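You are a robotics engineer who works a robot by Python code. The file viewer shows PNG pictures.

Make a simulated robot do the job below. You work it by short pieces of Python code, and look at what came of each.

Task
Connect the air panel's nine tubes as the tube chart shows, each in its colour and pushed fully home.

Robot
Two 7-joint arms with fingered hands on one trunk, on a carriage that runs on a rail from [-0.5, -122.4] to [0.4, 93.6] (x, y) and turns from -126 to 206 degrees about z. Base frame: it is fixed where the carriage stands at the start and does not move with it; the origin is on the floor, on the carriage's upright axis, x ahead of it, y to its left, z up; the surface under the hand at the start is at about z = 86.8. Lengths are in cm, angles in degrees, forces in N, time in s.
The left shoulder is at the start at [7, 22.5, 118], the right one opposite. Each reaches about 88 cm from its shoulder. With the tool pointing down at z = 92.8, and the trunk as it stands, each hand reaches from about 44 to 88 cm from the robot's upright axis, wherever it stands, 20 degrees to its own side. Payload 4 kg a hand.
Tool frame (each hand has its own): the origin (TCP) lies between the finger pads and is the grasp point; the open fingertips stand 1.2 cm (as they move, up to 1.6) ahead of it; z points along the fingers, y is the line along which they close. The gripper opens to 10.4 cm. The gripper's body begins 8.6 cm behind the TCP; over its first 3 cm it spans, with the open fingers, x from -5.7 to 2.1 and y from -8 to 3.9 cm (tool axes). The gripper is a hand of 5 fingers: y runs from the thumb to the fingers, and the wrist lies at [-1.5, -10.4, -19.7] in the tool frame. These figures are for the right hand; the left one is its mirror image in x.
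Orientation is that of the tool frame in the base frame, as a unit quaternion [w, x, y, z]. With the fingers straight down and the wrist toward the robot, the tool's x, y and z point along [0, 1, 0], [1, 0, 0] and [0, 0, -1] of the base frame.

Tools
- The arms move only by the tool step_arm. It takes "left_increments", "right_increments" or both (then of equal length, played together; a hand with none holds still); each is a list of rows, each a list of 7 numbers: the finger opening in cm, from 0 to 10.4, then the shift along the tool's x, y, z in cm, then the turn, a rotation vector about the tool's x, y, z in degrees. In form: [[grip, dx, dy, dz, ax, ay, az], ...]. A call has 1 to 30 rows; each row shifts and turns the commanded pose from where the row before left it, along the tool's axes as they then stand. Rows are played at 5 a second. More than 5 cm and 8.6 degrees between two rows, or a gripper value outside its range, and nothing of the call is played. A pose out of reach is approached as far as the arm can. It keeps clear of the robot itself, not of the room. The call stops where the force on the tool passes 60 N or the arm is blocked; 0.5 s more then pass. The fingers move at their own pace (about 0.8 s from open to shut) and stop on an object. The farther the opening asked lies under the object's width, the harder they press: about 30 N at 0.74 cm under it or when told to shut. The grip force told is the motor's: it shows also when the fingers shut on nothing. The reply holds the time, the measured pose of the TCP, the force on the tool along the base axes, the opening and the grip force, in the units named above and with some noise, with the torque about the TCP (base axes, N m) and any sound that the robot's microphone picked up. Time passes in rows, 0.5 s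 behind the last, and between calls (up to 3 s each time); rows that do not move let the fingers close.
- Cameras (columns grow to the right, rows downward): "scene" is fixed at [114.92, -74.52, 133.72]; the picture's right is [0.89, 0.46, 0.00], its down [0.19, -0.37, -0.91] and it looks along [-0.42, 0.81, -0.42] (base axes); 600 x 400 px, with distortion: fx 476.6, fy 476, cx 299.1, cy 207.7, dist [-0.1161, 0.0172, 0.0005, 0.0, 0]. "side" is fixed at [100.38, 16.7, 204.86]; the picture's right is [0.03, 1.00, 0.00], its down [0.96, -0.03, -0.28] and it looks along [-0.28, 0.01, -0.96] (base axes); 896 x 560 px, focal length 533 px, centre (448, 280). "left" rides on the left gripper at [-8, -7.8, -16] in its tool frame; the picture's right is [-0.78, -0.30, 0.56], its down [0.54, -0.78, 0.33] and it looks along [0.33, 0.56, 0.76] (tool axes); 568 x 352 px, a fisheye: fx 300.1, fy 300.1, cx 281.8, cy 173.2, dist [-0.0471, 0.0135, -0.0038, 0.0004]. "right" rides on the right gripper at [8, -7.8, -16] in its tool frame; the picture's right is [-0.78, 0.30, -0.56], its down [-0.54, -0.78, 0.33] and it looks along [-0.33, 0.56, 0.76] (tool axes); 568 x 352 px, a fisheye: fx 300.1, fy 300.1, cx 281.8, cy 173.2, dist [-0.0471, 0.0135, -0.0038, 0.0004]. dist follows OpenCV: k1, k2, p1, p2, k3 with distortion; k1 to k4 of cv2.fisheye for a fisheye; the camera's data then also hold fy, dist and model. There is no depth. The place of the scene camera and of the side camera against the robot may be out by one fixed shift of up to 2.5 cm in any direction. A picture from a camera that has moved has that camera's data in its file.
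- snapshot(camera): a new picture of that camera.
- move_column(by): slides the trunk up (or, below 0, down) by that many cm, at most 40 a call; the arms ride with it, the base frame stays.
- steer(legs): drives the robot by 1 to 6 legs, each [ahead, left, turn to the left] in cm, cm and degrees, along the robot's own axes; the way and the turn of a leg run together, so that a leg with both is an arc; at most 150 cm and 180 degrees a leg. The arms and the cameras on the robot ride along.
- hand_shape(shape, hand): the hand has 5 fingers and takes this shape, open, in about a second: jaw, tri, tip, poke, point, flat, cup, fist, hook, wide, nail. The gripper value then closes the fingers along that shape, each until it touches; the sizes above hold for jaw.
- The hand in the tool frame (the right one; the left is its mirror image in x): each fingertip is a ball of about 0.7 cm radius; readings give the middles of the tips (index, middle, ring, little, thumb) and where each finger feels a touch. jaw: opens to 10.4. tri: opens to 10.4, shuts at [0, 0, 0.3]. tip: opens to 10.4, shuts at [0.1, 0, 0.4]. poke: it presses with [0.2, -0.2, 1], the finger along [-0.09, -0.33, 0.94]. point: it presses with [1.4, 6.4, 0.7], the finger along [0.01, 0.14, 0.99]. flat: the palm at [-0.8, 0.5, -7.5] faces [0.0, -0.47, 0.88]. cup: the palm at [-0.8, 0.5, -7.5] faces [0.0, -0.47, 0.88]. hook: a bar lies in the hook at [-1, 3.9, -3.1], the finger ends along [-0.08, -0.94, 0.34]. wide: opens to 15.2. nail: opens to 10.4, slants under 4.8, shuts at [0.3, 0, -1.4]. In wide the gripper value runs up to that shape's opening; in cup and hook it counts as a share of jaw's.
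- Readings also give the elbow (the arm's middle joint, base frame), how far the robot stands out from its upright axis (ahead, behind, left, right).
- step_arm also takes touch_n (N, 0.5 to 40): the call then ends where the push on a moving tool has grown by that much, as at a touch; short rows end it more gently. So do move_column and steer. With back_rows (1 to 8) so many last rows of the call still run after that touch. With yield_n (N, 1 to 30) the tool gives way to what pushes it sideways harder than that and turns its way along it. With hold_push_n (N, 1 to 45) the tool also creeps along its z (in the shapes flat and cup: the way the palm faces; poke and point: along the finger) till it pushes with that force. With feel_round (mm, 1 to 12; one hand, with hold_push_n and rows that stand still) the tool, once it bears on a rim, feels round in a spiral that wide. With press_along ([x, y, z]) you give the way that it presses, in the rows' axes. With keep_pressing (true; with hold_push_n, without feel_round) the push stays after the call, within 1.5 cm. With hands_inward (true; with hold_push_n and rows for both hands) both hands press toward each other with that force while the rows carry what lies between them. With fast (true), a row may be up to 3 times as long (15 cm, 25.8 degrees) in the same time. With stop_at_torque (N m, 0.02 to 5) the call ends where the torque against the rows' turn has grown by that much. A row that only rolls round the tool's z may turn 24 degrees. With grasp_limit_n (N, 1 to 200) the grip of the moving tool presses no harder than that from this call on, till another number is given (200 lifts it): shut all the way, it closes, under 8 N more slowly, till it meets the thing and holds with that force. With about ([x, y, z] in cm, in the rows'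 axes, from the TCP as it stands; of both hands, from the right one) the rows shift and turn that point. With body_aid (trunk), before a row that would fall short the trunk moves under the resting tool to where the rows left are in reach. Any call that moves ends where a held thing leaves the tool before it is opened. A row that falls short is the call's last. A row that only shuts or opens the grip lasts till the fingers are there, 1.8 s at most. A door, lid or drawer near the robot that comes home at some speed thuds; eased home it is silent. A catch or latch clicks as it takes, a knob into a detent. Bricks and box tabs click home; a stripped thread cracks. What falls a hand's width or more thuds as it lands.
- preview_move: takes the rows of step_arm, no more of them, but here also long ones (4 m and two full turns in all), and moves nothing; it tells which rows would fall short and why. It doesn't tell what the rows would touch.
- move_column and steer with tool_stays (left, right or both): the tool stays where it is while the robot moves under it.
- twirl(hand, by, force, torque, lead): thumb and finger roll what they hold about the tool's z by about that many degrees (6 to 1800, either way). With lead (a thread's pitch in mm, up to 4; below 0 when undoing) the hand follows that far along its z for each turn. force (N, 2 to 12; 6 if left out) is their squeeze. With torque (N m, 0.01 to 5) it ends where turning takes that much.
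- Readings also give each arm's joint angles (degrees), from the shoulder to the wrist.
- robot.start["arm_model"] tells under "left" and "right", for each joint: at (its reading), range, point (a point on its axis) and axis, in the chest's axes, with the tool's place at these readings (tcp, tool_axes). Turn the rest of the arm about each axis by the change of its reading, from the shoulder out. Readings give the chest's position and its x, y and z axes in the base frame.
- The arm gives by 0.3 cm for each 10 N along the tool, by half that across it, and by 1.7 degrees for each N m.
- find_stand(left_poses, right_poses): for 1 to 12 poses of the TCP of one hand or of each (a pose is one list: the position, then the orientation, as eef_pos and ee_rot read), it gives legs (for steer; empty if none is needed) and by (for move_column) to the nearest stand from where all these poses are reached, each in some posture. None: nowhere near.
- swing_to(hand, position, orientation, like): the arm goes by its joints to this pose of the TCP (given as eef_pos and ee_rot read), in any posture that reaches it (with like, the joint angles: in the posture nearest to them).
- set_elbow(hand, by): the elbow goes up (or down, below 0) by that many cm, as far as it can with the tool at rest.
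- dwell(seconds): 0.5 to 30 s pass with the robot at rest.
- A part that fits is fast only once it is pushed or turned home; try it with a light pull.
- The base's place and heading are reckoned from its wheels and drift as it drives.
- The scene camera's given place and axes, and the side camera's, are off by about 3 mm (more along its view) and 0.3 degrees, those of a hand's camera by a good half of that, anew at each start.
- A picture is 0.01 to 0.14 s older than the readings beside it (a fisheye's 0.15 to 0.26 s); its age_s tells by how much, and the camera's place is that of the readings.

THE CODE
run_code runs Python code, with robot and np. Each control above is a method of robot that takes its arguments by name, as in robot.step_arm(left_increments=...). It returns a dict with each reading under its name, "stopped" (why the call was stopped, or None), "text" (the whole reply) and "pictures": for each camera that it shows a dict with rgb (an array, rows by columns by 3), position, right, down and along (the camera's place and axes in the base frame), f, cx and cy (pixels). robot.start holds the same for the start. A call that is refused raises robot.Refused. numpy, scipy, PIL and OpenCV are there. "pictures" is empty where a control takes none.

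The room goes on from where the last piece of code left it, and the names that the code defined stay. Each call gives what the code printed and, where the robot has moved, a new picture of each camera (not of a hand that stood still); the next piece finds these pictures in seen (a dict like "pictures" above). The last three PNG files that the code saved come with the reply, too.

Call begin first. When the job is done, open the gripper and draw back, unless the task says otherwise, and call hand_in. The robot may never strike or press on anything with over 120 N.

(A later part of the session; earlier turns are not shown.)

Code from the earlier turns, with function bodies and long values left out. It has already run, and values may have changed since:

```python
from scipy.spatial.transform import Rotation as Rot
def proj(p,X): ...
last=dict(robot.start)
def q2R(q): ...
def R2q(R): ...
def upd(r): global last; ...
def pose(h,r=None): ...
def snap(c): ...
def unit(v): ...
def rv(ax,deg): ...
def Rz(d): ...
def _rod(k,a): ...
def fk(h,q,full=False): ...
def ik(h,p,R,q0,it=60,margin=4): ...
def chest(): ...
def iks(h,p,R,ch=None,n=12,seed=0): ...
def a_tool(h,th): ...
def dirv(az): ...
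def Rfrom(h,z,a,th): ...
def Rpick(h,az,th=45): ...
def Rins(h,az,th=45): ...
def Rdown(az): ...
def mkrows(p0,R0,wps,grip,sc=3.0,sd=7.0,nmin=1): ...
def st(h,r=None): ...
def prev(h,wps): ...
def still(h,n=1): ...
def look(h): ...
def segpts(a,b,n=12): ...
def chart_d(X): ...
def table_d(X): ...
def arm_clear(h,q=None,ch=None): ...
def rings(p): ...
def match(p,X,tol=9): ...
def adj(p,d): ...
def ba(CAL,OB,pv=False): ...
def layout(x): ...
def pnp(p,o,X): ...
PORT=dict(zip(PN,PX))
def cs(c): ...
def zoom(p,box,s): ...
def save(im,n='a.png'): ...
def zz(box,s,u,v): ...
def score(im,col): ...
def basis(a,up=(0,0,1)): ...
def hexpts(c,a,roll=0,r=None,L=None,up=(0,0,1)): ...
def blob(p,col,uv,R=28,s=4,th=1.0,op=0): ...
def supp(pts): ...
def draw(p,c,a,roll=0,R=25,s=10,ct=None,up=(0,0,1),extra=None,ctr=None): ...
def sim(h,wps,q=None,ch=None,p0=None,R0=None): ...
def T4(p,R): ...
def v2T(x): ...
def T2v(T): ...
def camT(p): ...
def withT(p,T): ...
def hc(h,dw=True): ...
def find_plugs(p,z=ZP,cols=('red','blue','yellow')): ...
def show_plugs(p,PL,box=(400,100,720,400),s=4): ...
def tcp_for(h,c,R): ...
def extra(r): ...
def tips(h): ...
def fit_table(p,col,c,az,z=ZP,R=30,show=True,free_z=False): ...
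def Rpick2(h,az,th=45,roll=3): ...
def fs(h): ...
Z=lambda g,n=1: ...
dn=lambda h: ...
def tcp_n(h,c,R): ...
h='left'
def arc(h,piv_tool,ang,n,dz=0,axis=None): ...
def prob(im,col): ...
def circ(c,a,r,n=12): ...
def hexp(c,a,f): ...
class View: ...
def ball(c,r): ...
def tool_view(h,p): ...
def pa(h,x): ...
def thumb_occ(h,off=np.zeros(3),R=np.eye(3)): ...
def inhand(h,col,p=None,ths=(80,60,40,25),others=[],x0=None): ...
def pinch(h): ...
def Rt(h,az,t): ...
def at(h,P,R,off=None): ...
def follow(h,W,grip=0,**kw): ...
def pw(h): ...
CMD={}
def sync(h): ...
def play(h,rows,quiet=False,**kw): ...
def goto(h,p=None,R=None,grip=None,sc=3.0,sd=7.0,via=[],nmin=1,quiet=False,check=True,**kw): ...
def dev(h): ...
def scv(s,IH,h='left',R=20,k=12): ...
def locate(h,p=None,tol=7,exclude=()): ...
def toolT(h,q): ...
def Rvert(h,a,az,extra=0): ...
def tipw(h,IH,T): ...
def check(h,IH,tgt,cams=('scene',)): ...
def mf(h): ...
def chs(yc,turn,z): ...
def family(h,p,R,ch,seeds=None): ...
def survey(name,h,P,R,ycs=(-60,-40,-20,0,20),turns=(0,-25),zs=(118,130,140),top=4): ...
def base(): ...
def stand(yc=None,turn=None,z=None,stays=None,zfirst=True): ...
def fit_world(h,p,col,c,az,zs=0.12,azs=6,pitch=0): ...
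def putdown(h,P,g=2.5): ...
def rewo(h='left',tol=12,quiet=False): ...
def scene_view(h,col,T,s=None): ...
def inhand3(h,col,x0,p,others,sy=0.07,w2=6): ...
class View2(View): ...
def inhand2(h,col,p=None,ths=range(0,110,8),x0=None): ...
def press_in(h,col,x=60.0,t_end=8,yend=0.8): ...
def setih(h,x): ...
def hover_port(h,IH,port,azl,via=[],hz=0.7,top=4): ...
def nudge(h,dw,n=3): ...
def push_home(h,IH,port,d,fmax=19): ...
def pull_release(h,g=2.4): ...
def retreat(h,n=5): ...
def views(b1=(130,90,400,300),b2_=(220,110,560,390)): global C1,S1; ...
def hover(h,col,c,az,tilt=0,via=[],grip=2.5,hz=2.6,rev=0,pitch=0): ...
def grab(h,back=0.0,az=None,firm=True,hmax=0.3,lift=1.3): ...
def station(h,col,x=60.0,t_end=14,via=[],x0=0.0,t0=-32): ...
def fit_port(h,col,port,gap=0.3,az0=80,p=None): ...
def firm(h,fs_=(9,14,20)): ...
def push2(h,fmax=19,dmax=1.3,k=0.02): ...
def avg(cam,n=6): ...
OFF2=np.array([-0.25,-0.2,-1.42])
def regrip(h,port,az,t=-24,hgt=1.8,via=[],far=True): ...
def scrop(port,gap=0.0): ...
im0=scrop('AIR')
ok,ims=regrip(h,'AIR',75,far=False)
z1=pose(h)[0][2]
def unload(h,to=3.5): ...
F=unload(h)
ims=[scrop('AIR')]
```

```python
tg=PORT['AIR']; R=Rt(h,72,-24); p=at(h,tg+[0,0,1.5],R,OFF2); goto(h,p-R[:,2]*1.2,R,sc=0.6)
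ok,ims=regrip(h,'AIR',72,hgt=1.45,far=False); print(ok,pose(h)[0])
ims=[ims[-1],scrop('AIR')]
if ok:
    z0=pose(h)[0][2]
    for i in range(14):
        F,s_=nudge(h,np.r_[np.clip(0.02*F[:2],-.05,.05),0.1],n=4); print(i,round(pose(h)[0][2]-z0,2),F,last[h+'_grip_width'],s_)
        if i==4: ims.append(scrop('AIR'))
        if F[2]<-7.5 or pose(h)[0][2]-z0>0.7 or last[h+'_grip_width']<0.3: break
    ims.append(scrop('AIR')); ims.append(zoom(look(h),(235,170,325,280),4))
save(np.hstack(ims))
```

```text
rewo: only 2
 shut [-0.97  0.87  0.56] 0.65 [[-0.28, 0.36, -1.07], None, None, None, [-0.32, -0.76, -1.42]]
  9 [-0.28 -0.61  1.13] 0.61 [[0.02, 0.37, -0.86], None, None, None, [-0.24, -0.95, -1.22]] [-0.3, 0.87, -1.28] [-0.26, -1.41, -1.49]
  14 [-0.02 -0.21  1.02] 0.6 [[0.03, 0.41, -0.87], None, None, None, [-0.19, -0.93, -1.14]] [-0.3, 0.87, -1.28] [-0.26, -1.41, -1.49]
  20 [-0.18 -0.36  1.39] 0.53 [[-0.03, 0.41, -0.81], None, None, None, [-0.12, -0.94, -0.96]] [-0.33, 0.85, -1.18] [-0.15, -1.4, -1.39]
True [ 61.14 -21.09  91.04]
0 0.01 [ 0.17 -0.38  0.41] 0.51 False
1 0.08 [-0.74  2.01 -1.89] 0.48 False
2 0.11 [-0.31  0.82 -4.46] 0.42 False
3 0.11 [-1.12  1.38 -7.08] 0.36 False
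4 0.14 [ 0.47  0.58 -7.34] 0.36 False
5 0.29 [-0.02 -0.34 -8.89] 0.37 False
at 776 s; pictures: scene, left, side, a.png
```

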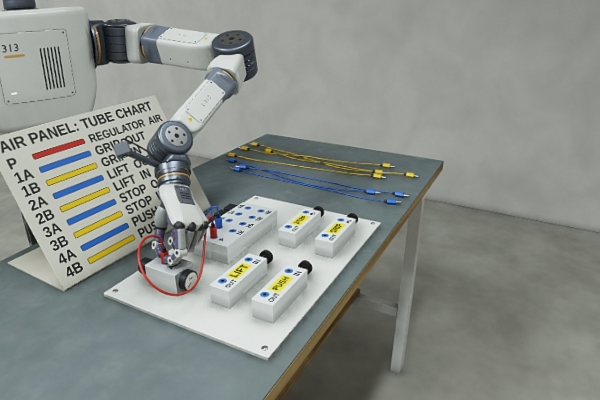

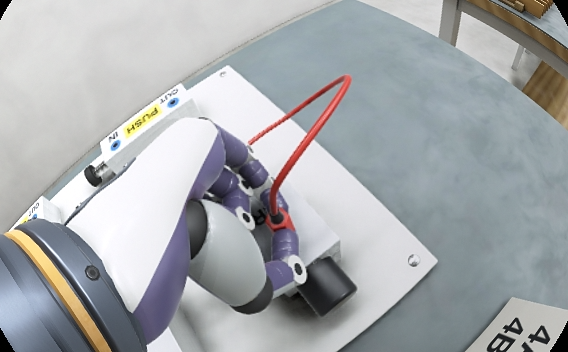

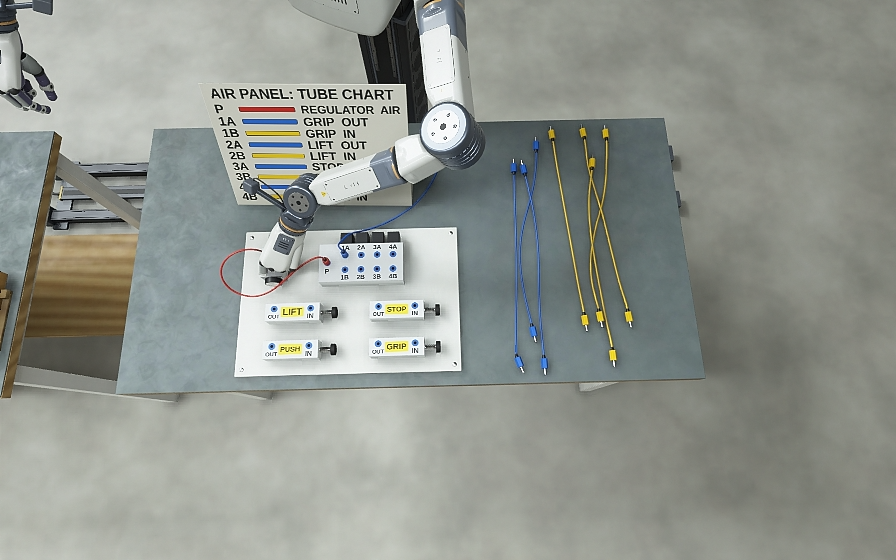

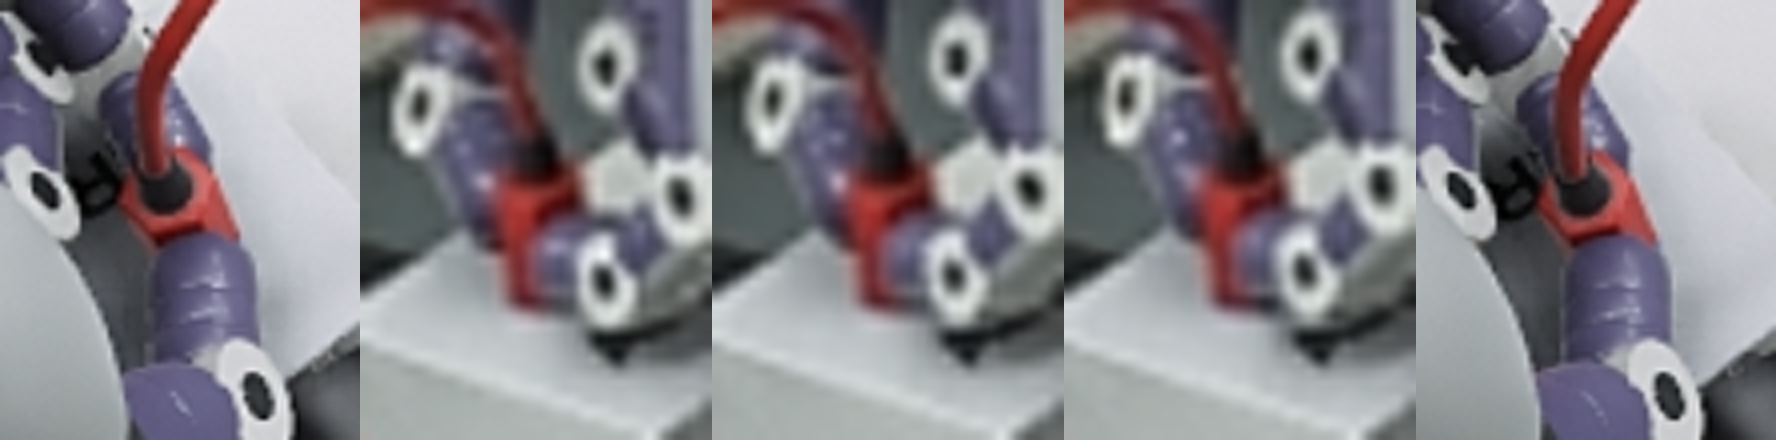

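```python
for i in range(6):
    F,_=nudge(h,[0,0,-0.3]); 
    if F[2]>10: break
print(F); F=unload(h); play(h,Z(2.6,3),quiet=True); sync(h); retreat(h,5)
r=goto(h,CMD[h][0]+[0,3,7],sc=1.0,touch_n=3); print(r['stopped'])
R=Rt(h,85,-15); r=goto(h,at(h,[63,12,104],R),R,sc=2.5)
def portcrops(keys,q=None,k=10):
    Ca=avg('scene',4); q=q or hc(h); rows=[]
    for P_ in(Ca,q):
        rows.append(np.hstack([(lambda u:zoom(P_,(int(u[0])-14,int(u[1])-16,int(u[0])+14,int(u[1])+16),k))(proj(P_,PORT[kk]+[0,0,1])[0]) for kk in keys]))
    return np.vstack(rows)
save(portcrops(['AIR','P','1A']))
S1=cs('side')
for p_ in find_plugs(S1,cols=('blue','yellow')): print(p_)
```

```text
[-0.25  0.   12.3 ]
 retreat [-0.2, -0.9, 0.0] None
None
{'col': 'blue', 'c': array([31.78, 41.92, 86.25]), 'az': 178, 'q': np.float64(1.3), 'A': 55}
{'col': 'blue', 'c': array([37.81, 35.98, 86.25]), 'az': -116, 'q': np.float64(1.5), 'A': 56}
{'col': 'blue', 'c': array([38.32, 38.28, 86.25]), 'az': 64, 'q': np.float64(1.4), 'A': 61}
{'col': 'blue', 'c': array([78.69, 37.72, 86.25]), 'az': 8, 'q': np.float64(1.4), 'A': 67}
{'col': 'blue', 'c': array([85.45, 34.05, 86.25]), 'az': 6, 'q': np.float64(1.3), 'A': 70}
{'col': 'blue', 'c': array([85.91, 39.66, 86.25]), 'az': -2, 'q': np.float64(1.4), 'A': 71}
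{'col': 'yellow', 'c': array([28.53, 54.  , 86.25]), 'az': -170, 'q': np.float64(1.0), 'A': 53}
{'col': 'yellow', 'c': array([28.95, 59.65, 86.25]), 'az': 174, 'q': np.float64(1.3), 'A': 56}
{'col': 'yellow', 'c': array([28.81, 46.08, 86.25]), 'az': -170, 'q': np.float64(1.2), 'A': 54}
{'col': 'yellow', 'c': array([37.02, 55.28, 86.25]), 'az': 168, 'q': np.float64(1.6), 'A': 71}
{'col': 'yellow', 'c': array([72.81,  6.83, 86.25]), 'az': -70, 'q': np.float64(0.7), 'A': 54}
{'col': 'yellow', 'c': array([ 72.24, -18.05,  86.25]), 'az': -84, 'q': np.float64(1.6), 'A': 38}
{'col': 'yellow', 'c': array([ 72.69, -15.59,  86.25]), 'az': 78, 'q': np.float64(1.3), 'A': 43}
{'col': 'yellow', 'c': array([75.75, 53.26, 86.25]), 'az': 92, 'q': np.float64(1.3), 'A': 85}
{'col': 'yellow', 'c': array([75.98, 59.68, 86.25]), 'az': 10, 'q': np.float64(1.3), 'A': 73}
{'col': 'yellow', 'c': array([76.46, 49.68, 86.25]), 'az': -78, 'q': np.float64(1.4), 'A': 72}
{'col': 'yellow', 'c': array([ 80.67, -17.31,  86.25]), 'az': -116, 'q': np.float64(0.9), 'A': 40}
{'col': 'yellow', 'c': array([81.73,  5.94, 86.25]), 'az': -68, 'q': np.float64(1.4), 'A': 32}
{'col': 'yellow', 'c': array([84.59, 55.07, 86.25]), 'az': -2, 'q': np.float64(1.2), 'A': 75}
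at 795 s; pictures: scene, left, side, a.png
```

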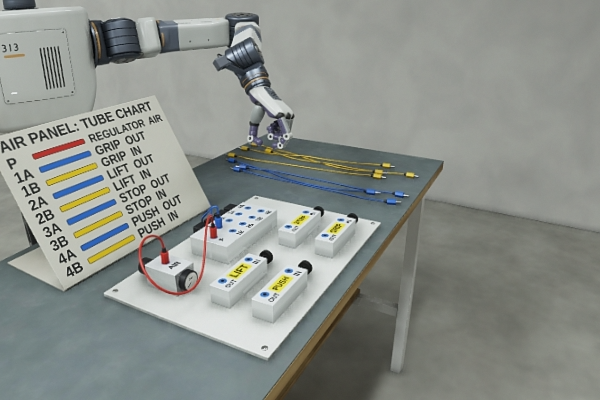

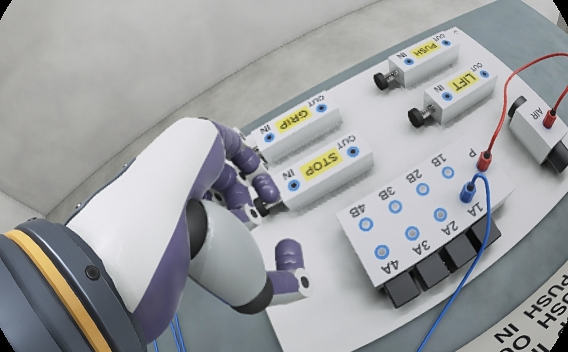

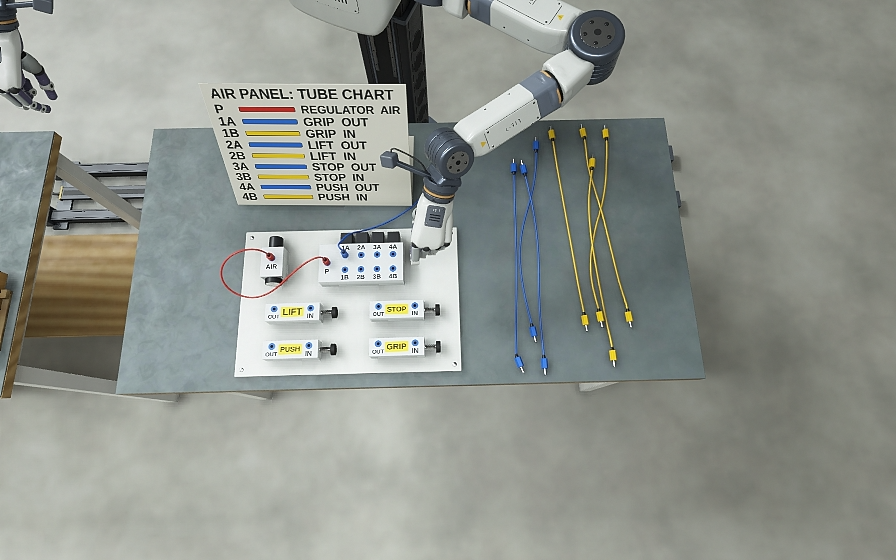

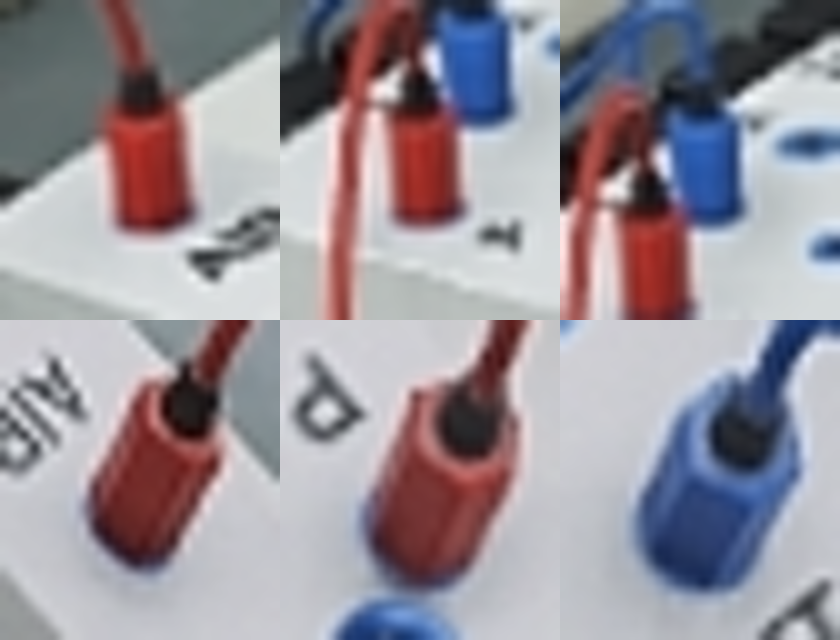

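```python
def push3(h,fmax=22,dmax=1.2):
    z0=pose(h)[0][2]; F=mf(h); snapd=False; w0=last[h+'_grip_width']; c0=CMD[h][0][:2].copy(); log=[]; why='force'
    for i in range(24):
        lat=np.clip(0.025*F[:2],-.08,.08) if np.linalg.norm(CMD[h][0][:2]-c0)<0.35 else np.zeros(2)
        F,s_=nudge(h,np.r_[lat,-0.25]); dep=z0-pose(h)[0][2]; snapd|=s_; w=last[h+'_grip_width']
        tq=np.linalg.norm(last[h+'_wrist_torque']); log.append(f'{dep:.2f}:{F[2]:.0f}/{np.linalg.norm(F[:2]):.0f}'+('*' if s_ else ''))
        if w<min(w0-0.2,0.3): why='slip'; break
        if tq>0.55: why='torque'; break
        if F[2]>fmax: break
        if dep>dmax: why='deep'; break
    print(' push',' '.join(log),why,'w',w); return why,snapd
def pulltest(h,f=5):
    F=unload(h,2.5); z0=pose(h)[0][2]; log=[]
    for i in range(12):
        F,_=nudge(h,np.r_[np.clip(0.02*F[:2],-.05,.05),0.12]); tr=pose(h)[0][2]-z0; log.append(f'{tr:.2f}:{F[2]:.1f}')
        if F[2]<-f or tr>0.4 or last[h+'_grip_width']<0.25: break
    print(' pull',' '.join(log),'w',last[h+'_grip_width']); return F[2]<-f and tr<0.4
def letgo(h,g=2.6,press=8):
    F=mf(h)
    for i in range(8):
        if F[2]>press: break
        F,_=nudge(h,[0,0,-0.3])
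    unload(h); play(h,Z(g,3),quiet=True); sync(h)
def seat(h,port,az,t=-24,hgt=1.6,far=False,via=[],back=5):
    ok,ims=regrip(h,port,az,t,hgt,via,far); ims=[ims[0],ims[-1]]
    if not ok: save(np.hstack(ims)); raise RuntimeError('no grip')
    play(h,Z(0,3),grasp_limit_n=25,quiet=True); why,sn=push3(h); ims.append(scrop(port))
    if why!='force': save(np.hstack(ims)); raise RuntimeError(why)
    fast=pulltest(h); ims.append(scrop(port)); print(port,'FAST' if fast else 'NOT FAST')
    letgo(h,press=8 if fast else 20)
    if fast and back: retreat(h,back)
    ims.append(scrop(port)); save(np.hstack(ims)); return fast
x,im=fit_port(h,'blue','1A',gap=0,az0=90)
x,im=fit_port(h,'red','P',gap=0,az0=90)
fast=seat(h,'1A',90,far=True)
```

```text
plug [ 0.01 -0.01] gap -0.02 flats az 56.0 n 14
 plug [-0.   -0.01] gap 0.32 flats az 55.3 n 14
rewo n 6 e 0.1 d [-0.03 -0.01 -0.13] dev [-0.14  0.03 -0.03] WO [-0.08  0.04 -0.38]
 shut [-0.24  1.15  2.42] 0.53 [[-0.07, 0.36, -0.89], None, None, None, [-0.18, -0.8, -1.21]]
  9 [-0.75  1.68  2.63] 0.44 [[-0.09, 0.48, -0.77], None, None, None, [-0.16, -0.89, -1.08]] [-0.29, 0.79, -1.17] [-0.29, -1.51, -1.42]
  14 [0.47 0.24 2.85] 0.39 [[-0.02, 0.48, -0.9], None, None, None, [-0.07, -0.89, -1.09]] [-0.31, 0.79, -1.18] [-0.29, -1.51, -1.42]
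  20 [0.37 1.06 2.9 ] 0.33 [[-0.06, 0.23, -0.77], None, None, None, [-0.07, -0.88, -0.97]] [-0.37, 0.86, -1.25] [-0.29, -1.51, -1.42]
 push 0.01:7/1 0.02:11/1 0.05:15/1 0.04:18/3 0.24:20/2 0.28:25/3 force w 0.39
 pull 0.00:2.2 0.17:-0.8 w 0.23
1A NOT FAST
at 837 s; pictures: scene, left, side, a.png
```

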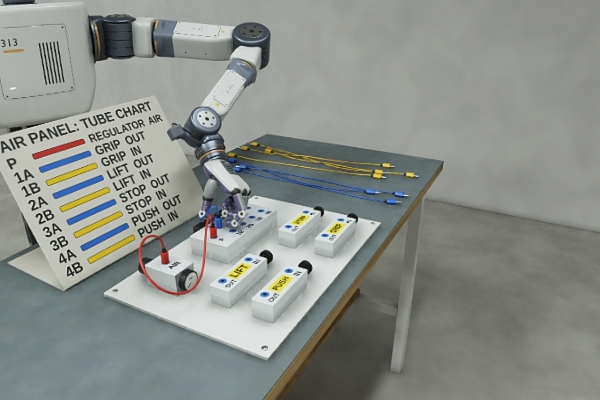

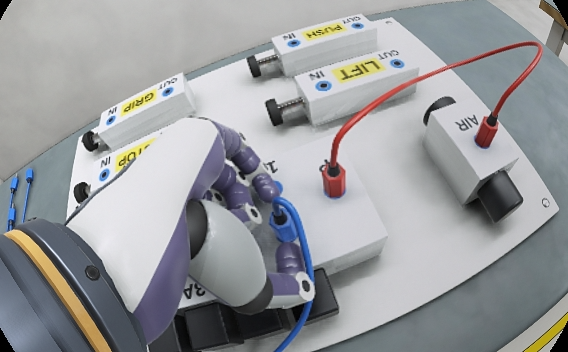

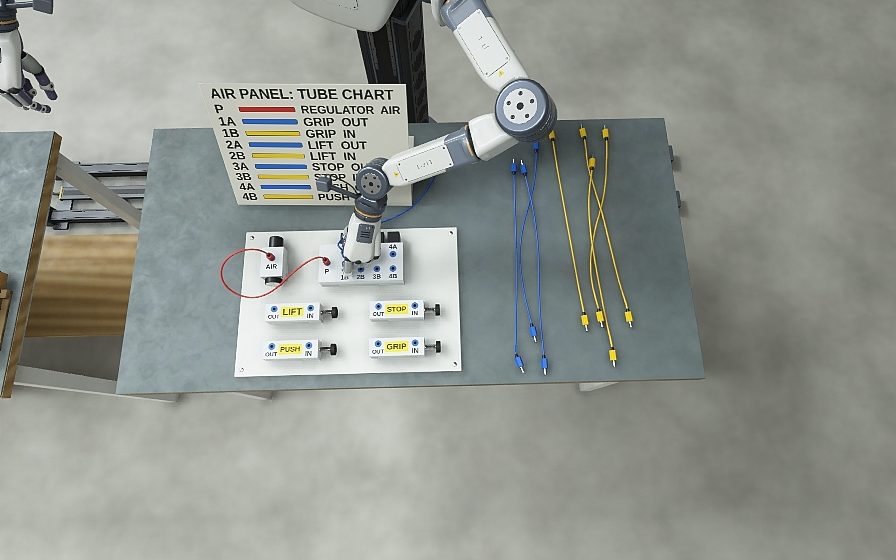

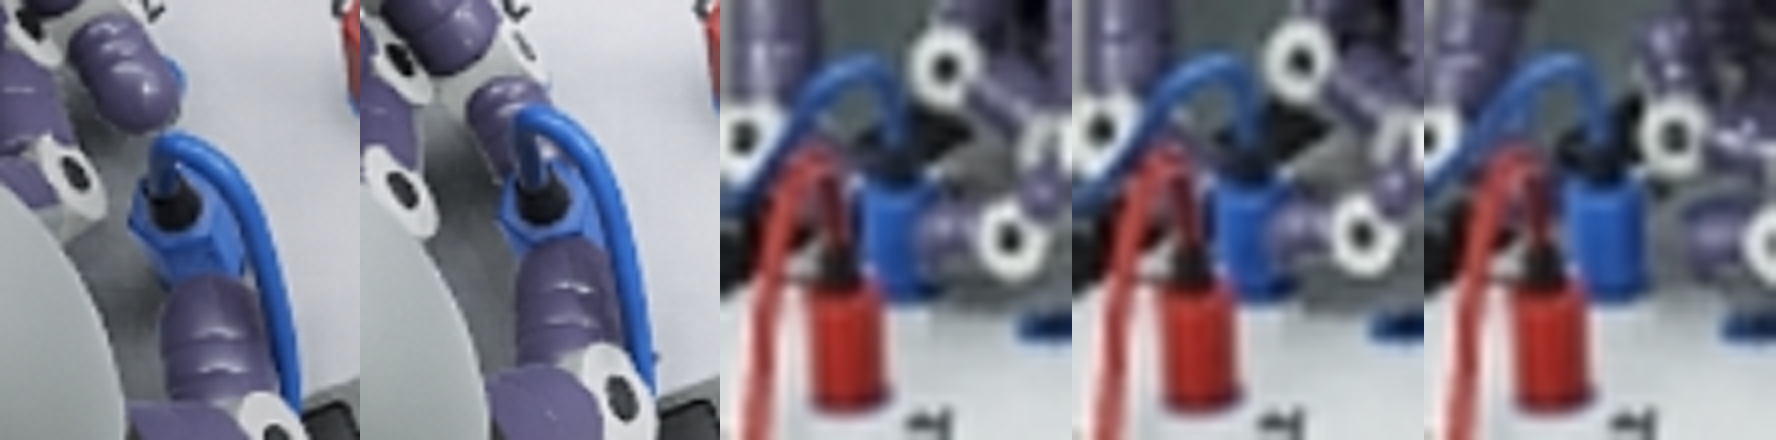

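```python
tg=PORT['1A']; R=Rt(h,62,-24); goto(h,at(h,tg+[0,0,1.9],R,OFF2),R,sc=0.3,sd=4,touch_n=3)
fast=seat(h,'1A',62,hgt=1.5)
```

```text
rewo n 7 e 0.13 d [-0.09  0.02  0.07] dev [ 0.11  0.07 -0.01] WO [-0.16  0.06 -0.3 ]
 shut [-0.67 -0.18  0.73] 1.01 [[-0.01, 0.47, -1.1], None, None, None, [-0.21, -1.01, -1.52]]
  9 [-1.95 -0.68  1.59] 0.81 [[0.0, 0.47, -0.99], None, None, None, [-0.09, -0.97, -1.45]] [-0.28, 0.96, -1.26] [-0.34, -1.44, -1.47]
  14 [-2.08 -1.2   1.35] 0.81 [[-0.03, 0.53, -0.98], None, None, None, [-0.02, -0.91, -1.28]] [-0.45, 0.93, -1.33] [-0.28, -1.49, -1.52]
  20 [-0.57 -0.23  1.28] 0.81 [[-0.11, 0.53, -0.94], None, None, None, [-0.12, -0.95, -1.52]] [-0.39, 0.95, -1.41] [-0.21, -1.37, -1.53]
 push -0.03:3/8 slip w 0.0
Traceback (most recent call last):
  File "code98", line 2, in <module>
    fast=seat(h,'1A',62,hgt=1.5)
  File "code97", line 28, in seat
    if why!='force': save(np.hstack(ims)); raise RuntimeError(why)
                                           ^^^^^^^^^^^^^^^^^^^^^^^
RuntimeError: slip
at 855 s; pictures: scene, left, side, a.png
```

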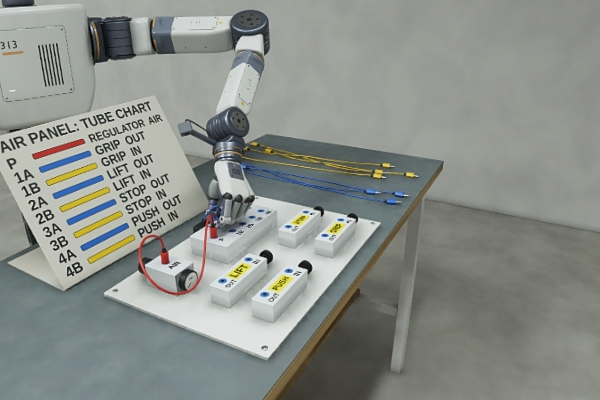

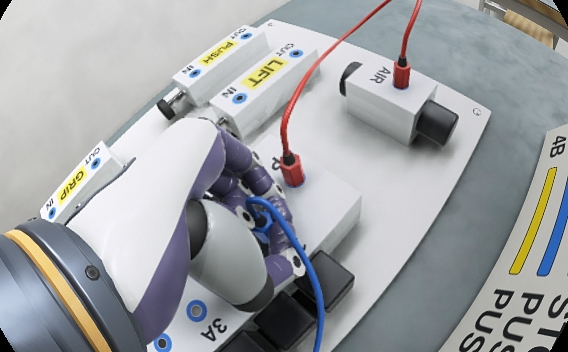

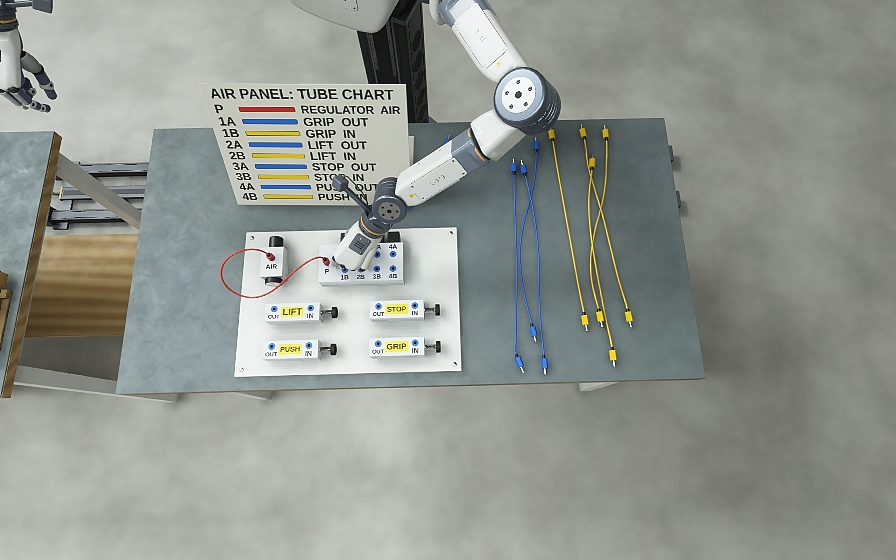

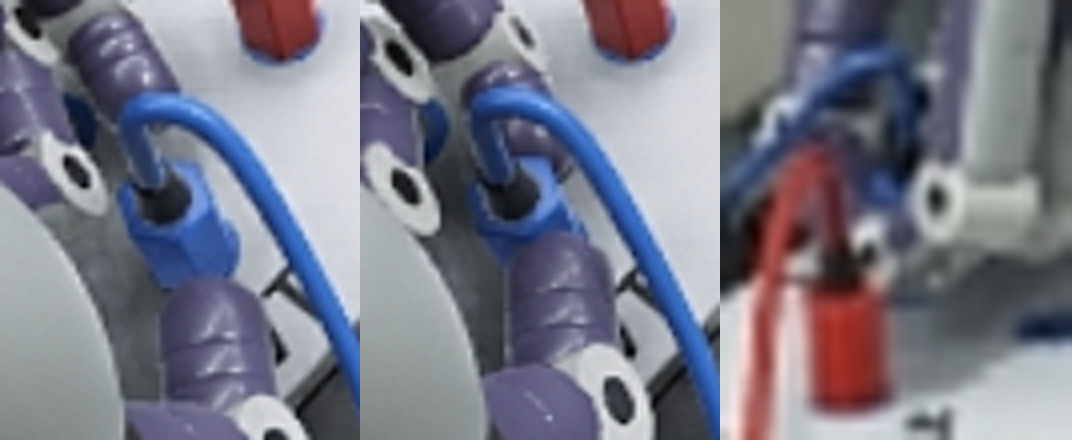

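```python
play(h,Z(2.6,3),quiet=True); print(mf(h),last.get(h+'_touch')); sync(h)
def push3(h,fmax=22,dmax=1.2):
    z0=pose(h)[0][2]; F=mf(h); snapd=False; w0=last[h+'_grip_width']; c0=CMD[h][0][:2].copy(); log=[]; why='force'
    for i in range(24):
        lat=np.clip(0.025*F[:2],-.08,.08) if np.linalg.norm(CMD[h][0][:2]-c0)<0.35 else np.zeros(2)
        F,s_=nudge(h,np.r_[lat,-0.25]); dep=z0-pose(h)[0][2]; snapd|=s_; w=last[h+'_grip_width']
        tq=np.linalg.norm(last[h+'_wrist_torque']); log.append(f'{dep:.2f}:{F[2]:.0f}/{np.linalg.norm(F[:2]):.0f}'+('*' if s_ else ''))
        if w<0.15: why='slip'; break
        if tq>0.55: why='torque'; break
        if F[2]>fmax: break
        if dep>dmax: why='deep'; break
    print(' push',' '.join(log),why,'w',w); return why,snapd
def pulltest(h,f=5):
    F=unload(h,2.5); z0=pose(h)[0][2]; log=[]
    for i in range(12):
        F,_=nudge(h,np.r_[np.clip(0.02*F[:2],-.05,.05),0.12]); tr=pose(h)[0][2]-z0; log.append(f'{tr:.2f}:{F[2]:.1f}')
        if F[2]<-f or tr>0.45 or last[h+'_grip_width']<0.05: break
    print(' pull',' '.join(log),'w',last[h+'_grip_width']); return F[2]<-f and tr<0.4
def firm(h,fs_=(9,14,20)):
    log=[]
    for f_ in fs_:
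        play(h,Z(0,5),grasp_limit_n=f_,quiet=True); F=mf(h); log.append(f"{f_}N w{last[h+'_grip_width']} F{np.round(F,1)}")
        if last[h+'_grip_width']<0.15: print(' firm',log); return False
        if np.linalg.norm(F[:2])>1: nudge(h,np.r_[np.clip(0.04*F[:2],-.15,.15),0])
    print(' firm',log,last.get(h+'_touch')); return True
tg=PORT['1A']; R=Rt(h,88,-24); goto(h,at(h,tg+[0,0,1.8],R,OFF2),R,sc=0.3,sd=4,touch_n=3)
fast=seat(h,'1A',88,hgt=1.4)
```

```text
[2.01 2.77 2.36] [None, [0.58, 0.0, -2.71], None, None, None]
rewo n 7 e 0.09 d [ 0.1   0.07 -0.04] dev [ 0.22  0.2  -0.24] WO [-0.06  0.13 -0.35]
 shut [-0.1   1.14  0.6 ] 0.93 [[-0.33, 0.49, -1.02], None, None, None, [-0.25, -1.04, -1.51]]
 firm ['9N w0.59 F[-0.1  1.1  2.6]', '14N w0.57 F[-0.   0.9  2.6]', '20N w0.57 F[-0.6  0.8  2.4]'] [[-0.33, 0.52, -0.8], None, None, None, [0.11, -0.81, -0.97]]
 push -0.02:7/1 -0.01:10/1 0.00:13/2 -0.04:16/1 0.08:20/2 0.27:22/2 force w 0.5
 pull 0.04:0.9 -0.04:-0.1 0.00:-1.9 0.05:-3.3 0.15:-5.5 w 0.14
1A FAST
 retreat [-0.7, 1.2, -0.3] None
at 898 s; pictures: scene, left, side, a.png
```

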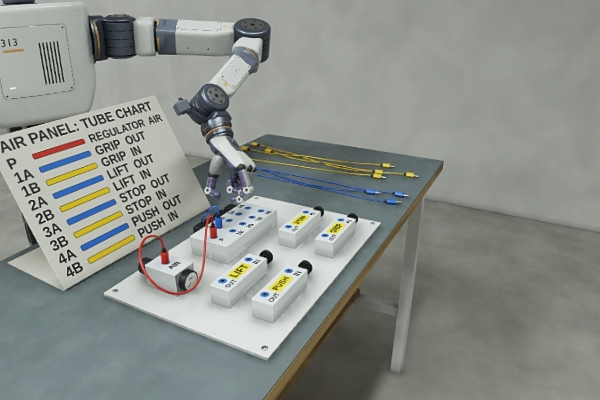

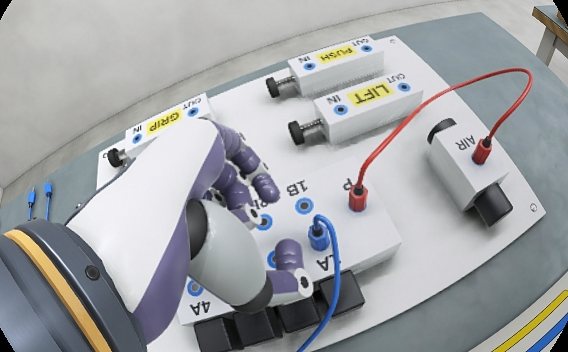

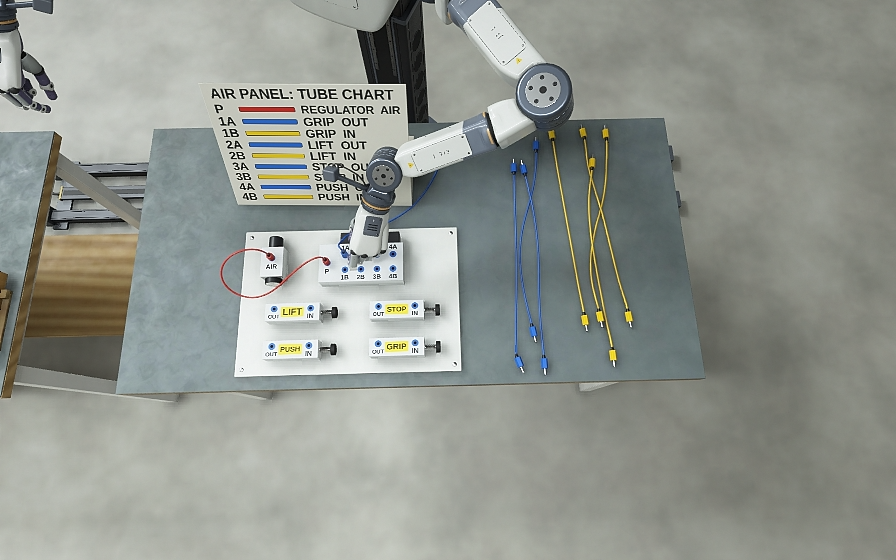

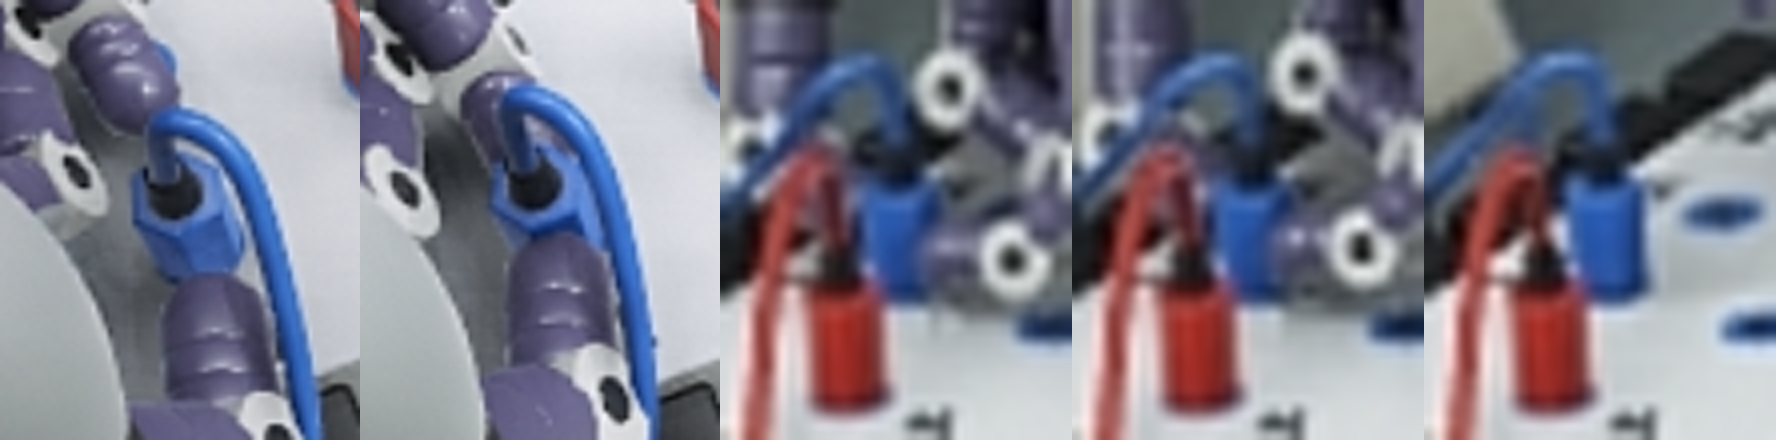

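```python
goto(h,CMD[h][0]+[0,1,4],sc=1.5)
fast=seat(h,'P',84,t=-15,hgt=1.45,far=True)
```

```text
rewo n 6 e 0.1 d [-0.03  0.01 -0.01] dev [-0.01 -0.11 -0.05] WO [-0.09  0.15 -0.36]
 shut [0.81 0.14 0.77] 0.83 [[-0.12, 0.28, -0.95], None, None, None, [-0.42, -1.0, -1.51]]
 firm ['9N w0.94 F[ 1.3 -0.1  0.8]', '14N w0.71 F[-0.2  0.1  1.3]', '20N w0.5 F[-2.6  0.2  2.7]'] [[0.07, 0.38, -0.83], None, None, None, [0.02, -0.89, -1.07]]
 push 0.02:7/0 0.04:10/1 0.08:13/2 0.11:17/2 0.26:20/2 0.38:22/3 force w 0.73
 pull 0.09:0.9 0.11:-0.1 0.24:-3.8 0.28:-5.1 w 0.34
P FAST
 retreat [0.3, 0.2, 0.9] None
at 945 s; pictures: scene, left, side, a.png
```

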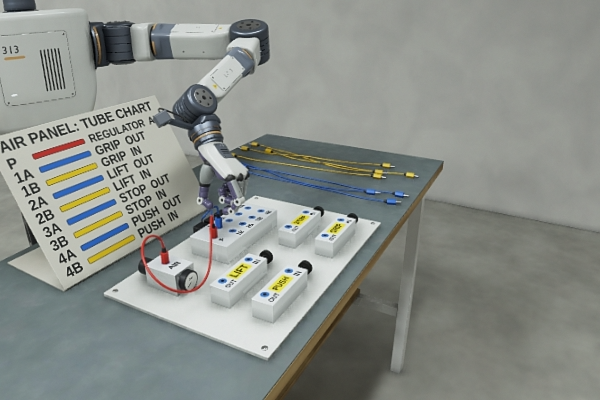

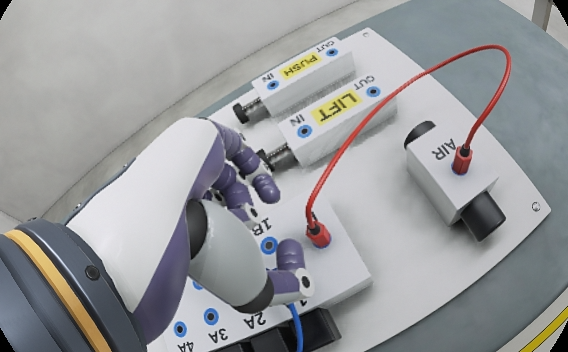

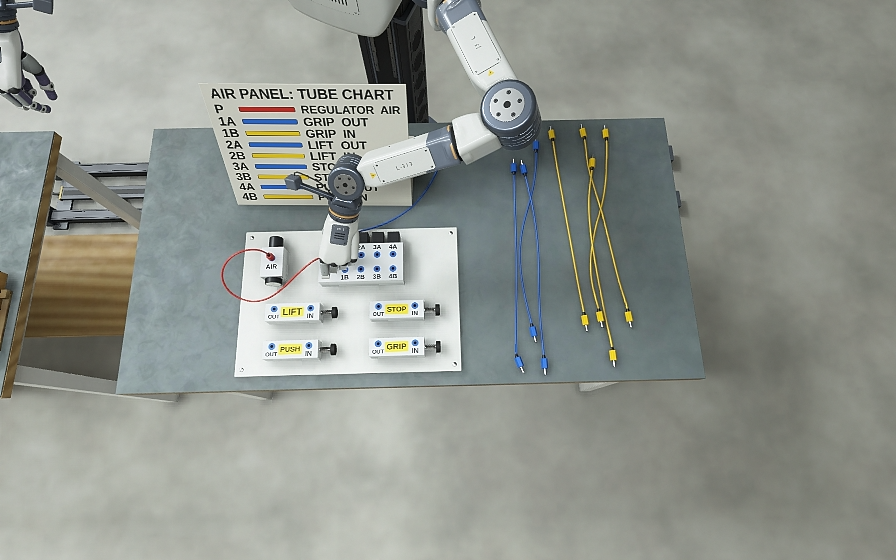

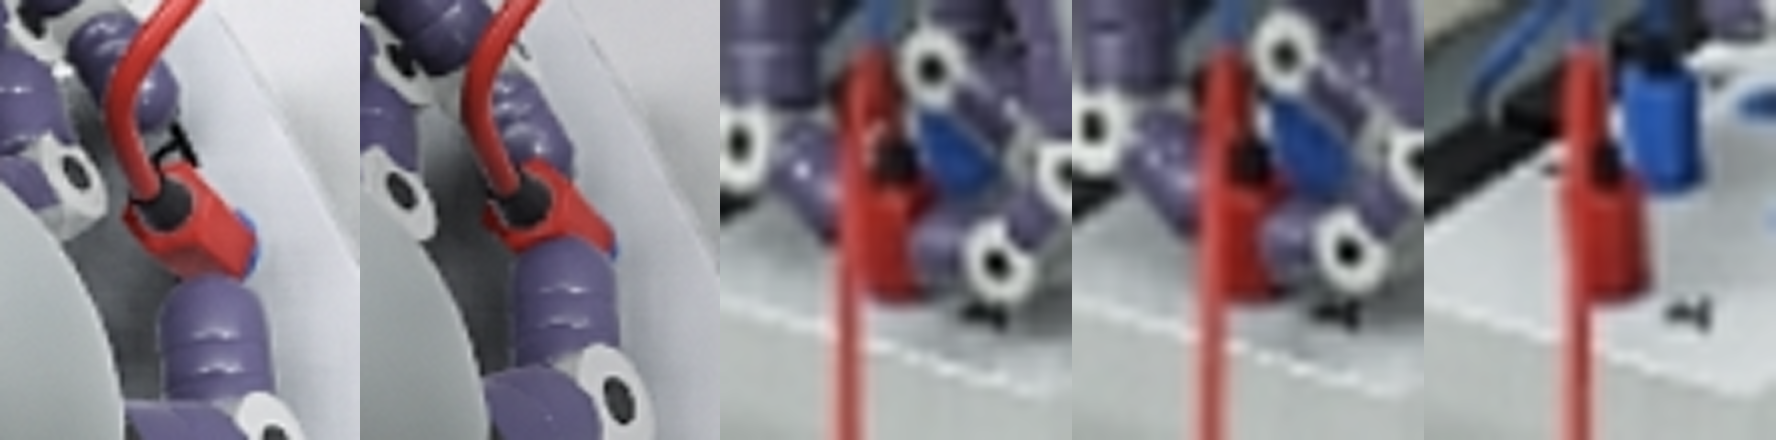

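```python
goto(h,CMD[h][0]+[0,2,5],sc=1.2,touch_n=3)
R=Rt(h,80,-10); goto(h,at(h,[63,18,103],R),R,sc=2.5)
survey('Y1',h,[76.46,49.68,86.3],Rt(h,5,0),(0,10,20),(-25,),(110,118,124))
survey('1B',h,PORT['1B']+[0,0,2.5],Rt(h,55,-45),(0,10,20),(-25,),(110,118,124))
survey('st',h,[60,10,89.5],Rt(h,90,14),(0,10,20),(-25,),(110,118,124))
```

```text
Y1 0
1B 9
    (12.1, 10, -25, 110, (53, 16.0, 12.1, array([ 84.,  51., -89.,  88., 111., -33.,  29.])))
    (12.1, 10, -25, 118, (60, 15.7, 12.1, array([ 66.,  48., -76.,  84., 103., -33.,  24.])))
    (12.1, 10, -25, 124, (57, 16.6, 12.1, array([ 60.,  45., -76.,  79., 107., -30.,  15.])))
    (12.1, 20, -25, 110, (58, 17.2, 12.1, array([ 84.,  36., -89.,  77., 103., -33.,  38.])))
st 9
    (7.2, 10, -25, 124, (24, 7.2, 15.2, array([ 70.,  46., -93., 107.,  34., -91.,  88.])))
    (7.2, 20, -25, 124, (22, 7.2, 15.2, array([ 73.,  29., -94.,  94.,  37., -93.,  89.])))
    (7.1, 0, -25, 124, (29, 7.1, 15.2, array([ 67.,  62., -92., 115.,  31., -83.,  84.])))
    (6.8, 0, -25, 118, (24, 6.8, 15.2, array([ 73.,  65., -89., 120.,  38., -89.,  80.])))
at 950 s; pictures: scene, left, side
```

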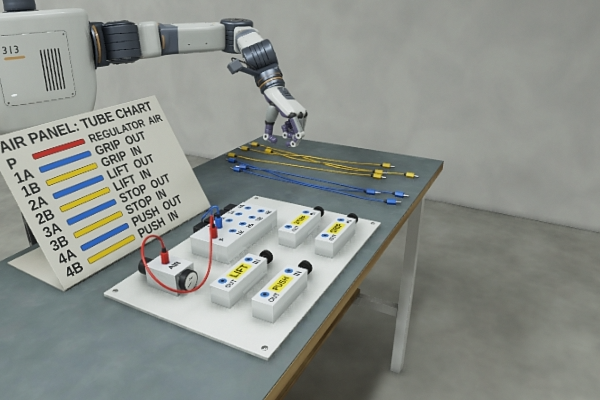

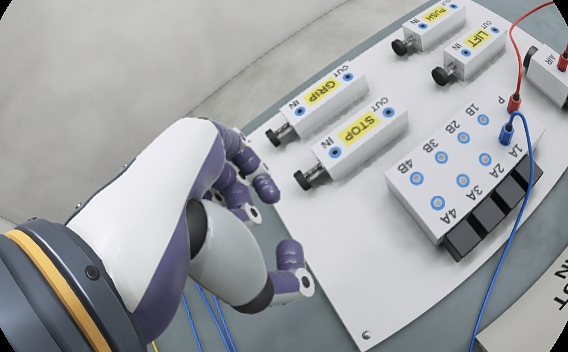

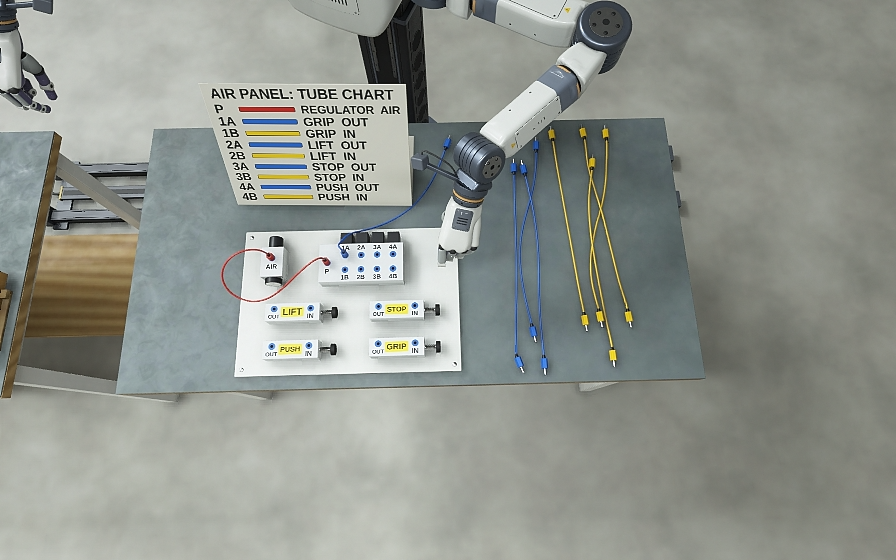

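```python
for nm,P_,az in(('Y1',[76.46,49.68],5),('Y2',[76,59.7],10),('Y3',[75.8,53.3],10),('Y4',[84.6,55.1],-2),('B1',[85.45,34.05],10),('B2',[85.9,39.7],-2),('B3',[78.7,37.7],6)):
    for tl in(0,12):
        survey(nm+' tilt %d'%tl,h,P_+[86.3],Rt(h,az,tl),(20,30,40,50,60,70),(-25,-45),(105,112,120),top=3)
```

```text
Y1 tilt 0 28
    (12.1, 30, -45, 112, (37, 26.3, 12.1, array([ -7.,  82.,   9.,  56., 119., -78., -80.])))
    (12.1, 30, -45, 120, (40, 27.0, 12.1, array([  5.,  74.,  -6.,  50., 116., -75., -86.])))
    (12.1, 40, -25, 112, (42, 43.5, 12.1, array([ 74.,  49., -71.,  47., 112., -73., -69.])))
Y1 tilt 12 35
    (12.1, 20, -25, 112, (42, 25.2, 12.1, array([ 69.,  67., -68.,  46., 120., -73., -94.])))
    (12.1, 20, -45, 105, (38, 18.3, 12.1, array([ 91., 101., -91.,  56., -53.,  77.,  87.])))
    (12.1, 20, -45, 120, (39, 18.1, 12.1, array([ -19.,   69.,   31.,   48.,  107.,  -76., -101.])))
Y2 tilt 0 29
    (12.1, 40, -25, 112, (40, 43.5, 12.1, array([ 72.,  59., -70.,  48., 115., -75., -73.])))
    (12.1, 40, -25, 120, (38, 44.0, 12.1, array([ 57.,  51., -48.,  40., 102., -75., -79.])))
    (12.1, 40, -45, 105, (37, 36.6, 12.1, array([ 73.,  95., -75.,  63., 127., -75., -72.])))
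Y2 tilt 12 34
    (12.1, 30, -25, 112, (44, 34.1, 12.1, array([ 68.,  71., -69.,  52., 120., -67., -87.])))
    (12.1, 30, -25, 120, (43, 34.7, 12.1, array([ 48.,  62., -44.,  45., 109., -67., -92.])))
    (12.1, 30, -45, 105, (43, 27.2, 12.1, array([ 82., 104., -86.,  61., -51.,  71.,  92.])))
Y3 tilt 0 31
    (12.1, 30, -25, 112, (38, 34.1, 12.1, array([ 72.,  61., -69.,  45., 117., -77., -78.])))
    (12.1, 30, -45, 105, (38, 27.2, 12.1, array([ 65.,  96., -70.,  59., -49.,  77., 102.])))
    (12.1, 30, -45, 112, (44, 26.3, 12.1, array([  88.,   94., -103.,   57.,  -44.,   70.,   96.])))
Y3 tilt 12 36
    (12.1, 20, -25, 112, (39, 25.2, 12.1, array([ 54.,  68., -43.,  47., 107., -76., -90.])))
    (12.1, 20, -25, 120, (37, 25.9, 12.1, array([ 49.,  63., -43.,  39., 110., -71., -98.])))
    (12.1, 20, -45, 105, (39, 18.3, 12.1, array([ 89., 104., -90.,  55., -53.,  76.,  87.])))
Y4 tilt 0 0
Y4 tilt 12 10
    (12.1, 50, -45, 112, (42, 45.6, 12.1, array([ 57.,  66., -43.,  44., 104., -72., -84.])))
    (12.1, 60, -45, 112, (41, 54.6, 12.1, array([ 72.,  60., -69.,  43., 112., -64., -77.])))
    (np.float64(11.5), 60, -45, 105, (34, 54.6, 12.1, array([ 101.,   61., -113.,   46.,  -45.,   61.,  102.])))
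B1 tilt 0 3
    (np.float64(9.5), 30, -45, 105, (29, 27.0, 10.5, array([ 82.,  62., -69.,  31., 110., -80., -70.])))
    (np.float64(8.8), 40, -45, 105, (26, 35.5, 10.4, array([ 84.,  52., -69.,  28., 107., -76., -63.])))
    (np.float64(8.3), 30, -45, 112, (25, 26.1, 12.1, array([ 67.,  58., -45.,  27.,  98., -79., -74.])))
B1 tilt 12 12
    (12.1, 20, -45, 112, (42, 17.1, 12.1, array([ 49.,  75., -43.,  44., 111., -67., -81.])))
    (12.1, 30, -45, 112, (49, 26.3, 12.1, array([ 54.,  68., -44.,  51., 101., -63., -68.])))
    (12.1, 30, -45, 120, (42, 27.0, 12.1, array([ 48.,  63., -44.,  44., 105., -57., -76.])))
B2 tilt 0 0
B2 tilt 12 7
    (np.float64(11.7), 40, -45, 112, (35, 35.8, 11.9, array([ 64.,  58., -45.,  37.,  98., -72., -83.])))
    (11.2, 40, -45, 105, (38, 36.6, 11.2, array([ 85.,  63., -80.,  40., -63.,  71., 100.])))
    (10.4, 30, -45, 105, (33, 27.2, 10.4, array([ 79.,  70., -68.,  35., 114., -79., -89.])))
B3 tilt 0 21
    (12.1, 20, -45, 112, (39, 17.1, 12.1, array([ 39.,  83., -43.,  50., 125., -75., -81.])))
    (12.1, 20, -45, 120, (37, 18.1, 12.1, array([ 21.,  70., -12.,  43., 106., -78., -85.])))
    (12.1, 30, -45, 112, (44, 26.3, 12.1, array([ 45.,  77., -42.,  59., 114., -71., -67.])))
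B3 tilt 12 29
    (12.1, 20, -25, 105, (49, 26.1, 12.1, array([ 92.,  61., -93.,  54., -56.,  66., 103.])))
    (12.1, 20, -25, 112, (50, 25.2, 12.1, array([ 71.,  59., -69.,  52., 112., -65., -79.])))
    (12.1, 20, -25, 120, (43, 25.8, 12.1, array([ 56.,  51., -48.,  45., 100., -66., -85.])))
at 950 s; pictures: none, as the robot has not moved
```

```python
sync('right'); pr,Rr=CMD['right']; Rr2=Rot.from_euler('z',-32,degrees=True).as_matrix()@Rr
print(sim('right',[([6,-66,126],Rr2)]))
goto('right',[6,-66,126],Rr2); print(last['right_elbow'],last['right_joint angles'],last['stands out'])
for yc,t,z in((40,-25,112),(30,-45,105),(60,-45,105),(0,-25,112),(-20,-25,120)):
    print(yc,t,z,arm_clear('right',ch=chs(yc,t,z)))
print(pose(h)[0],last['left_joint angles'])
```

```text
{'err': 0.0, 'lim': 13, 'chart': 23.3, 'table': 39.9, 'q': array([  98.,  105.,  -54.,  108.,  -93.,   98., -159.])}
[-24.11, -49.84, 123.97] [96.0, 106.0, -52.2, 107.3, -92.4, 97.3, -159.2] [71.9, 59.8, 110.2, 136.5]
40 -25 112 (23.8, 31.1)
30 -45 105 (37.2, 33.4)
60 -45 105 (43.3, 33.4)
0 -25 112 (28.7, 31.1)
-20 -25 120 (30.7, 36.9)
[ 63.1   17.73 101.63] [97.9, 90.9, -102.6, 115.5, 67.7, -52.5, 50.7]
at 953 s; pictures: scene, right, side
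```

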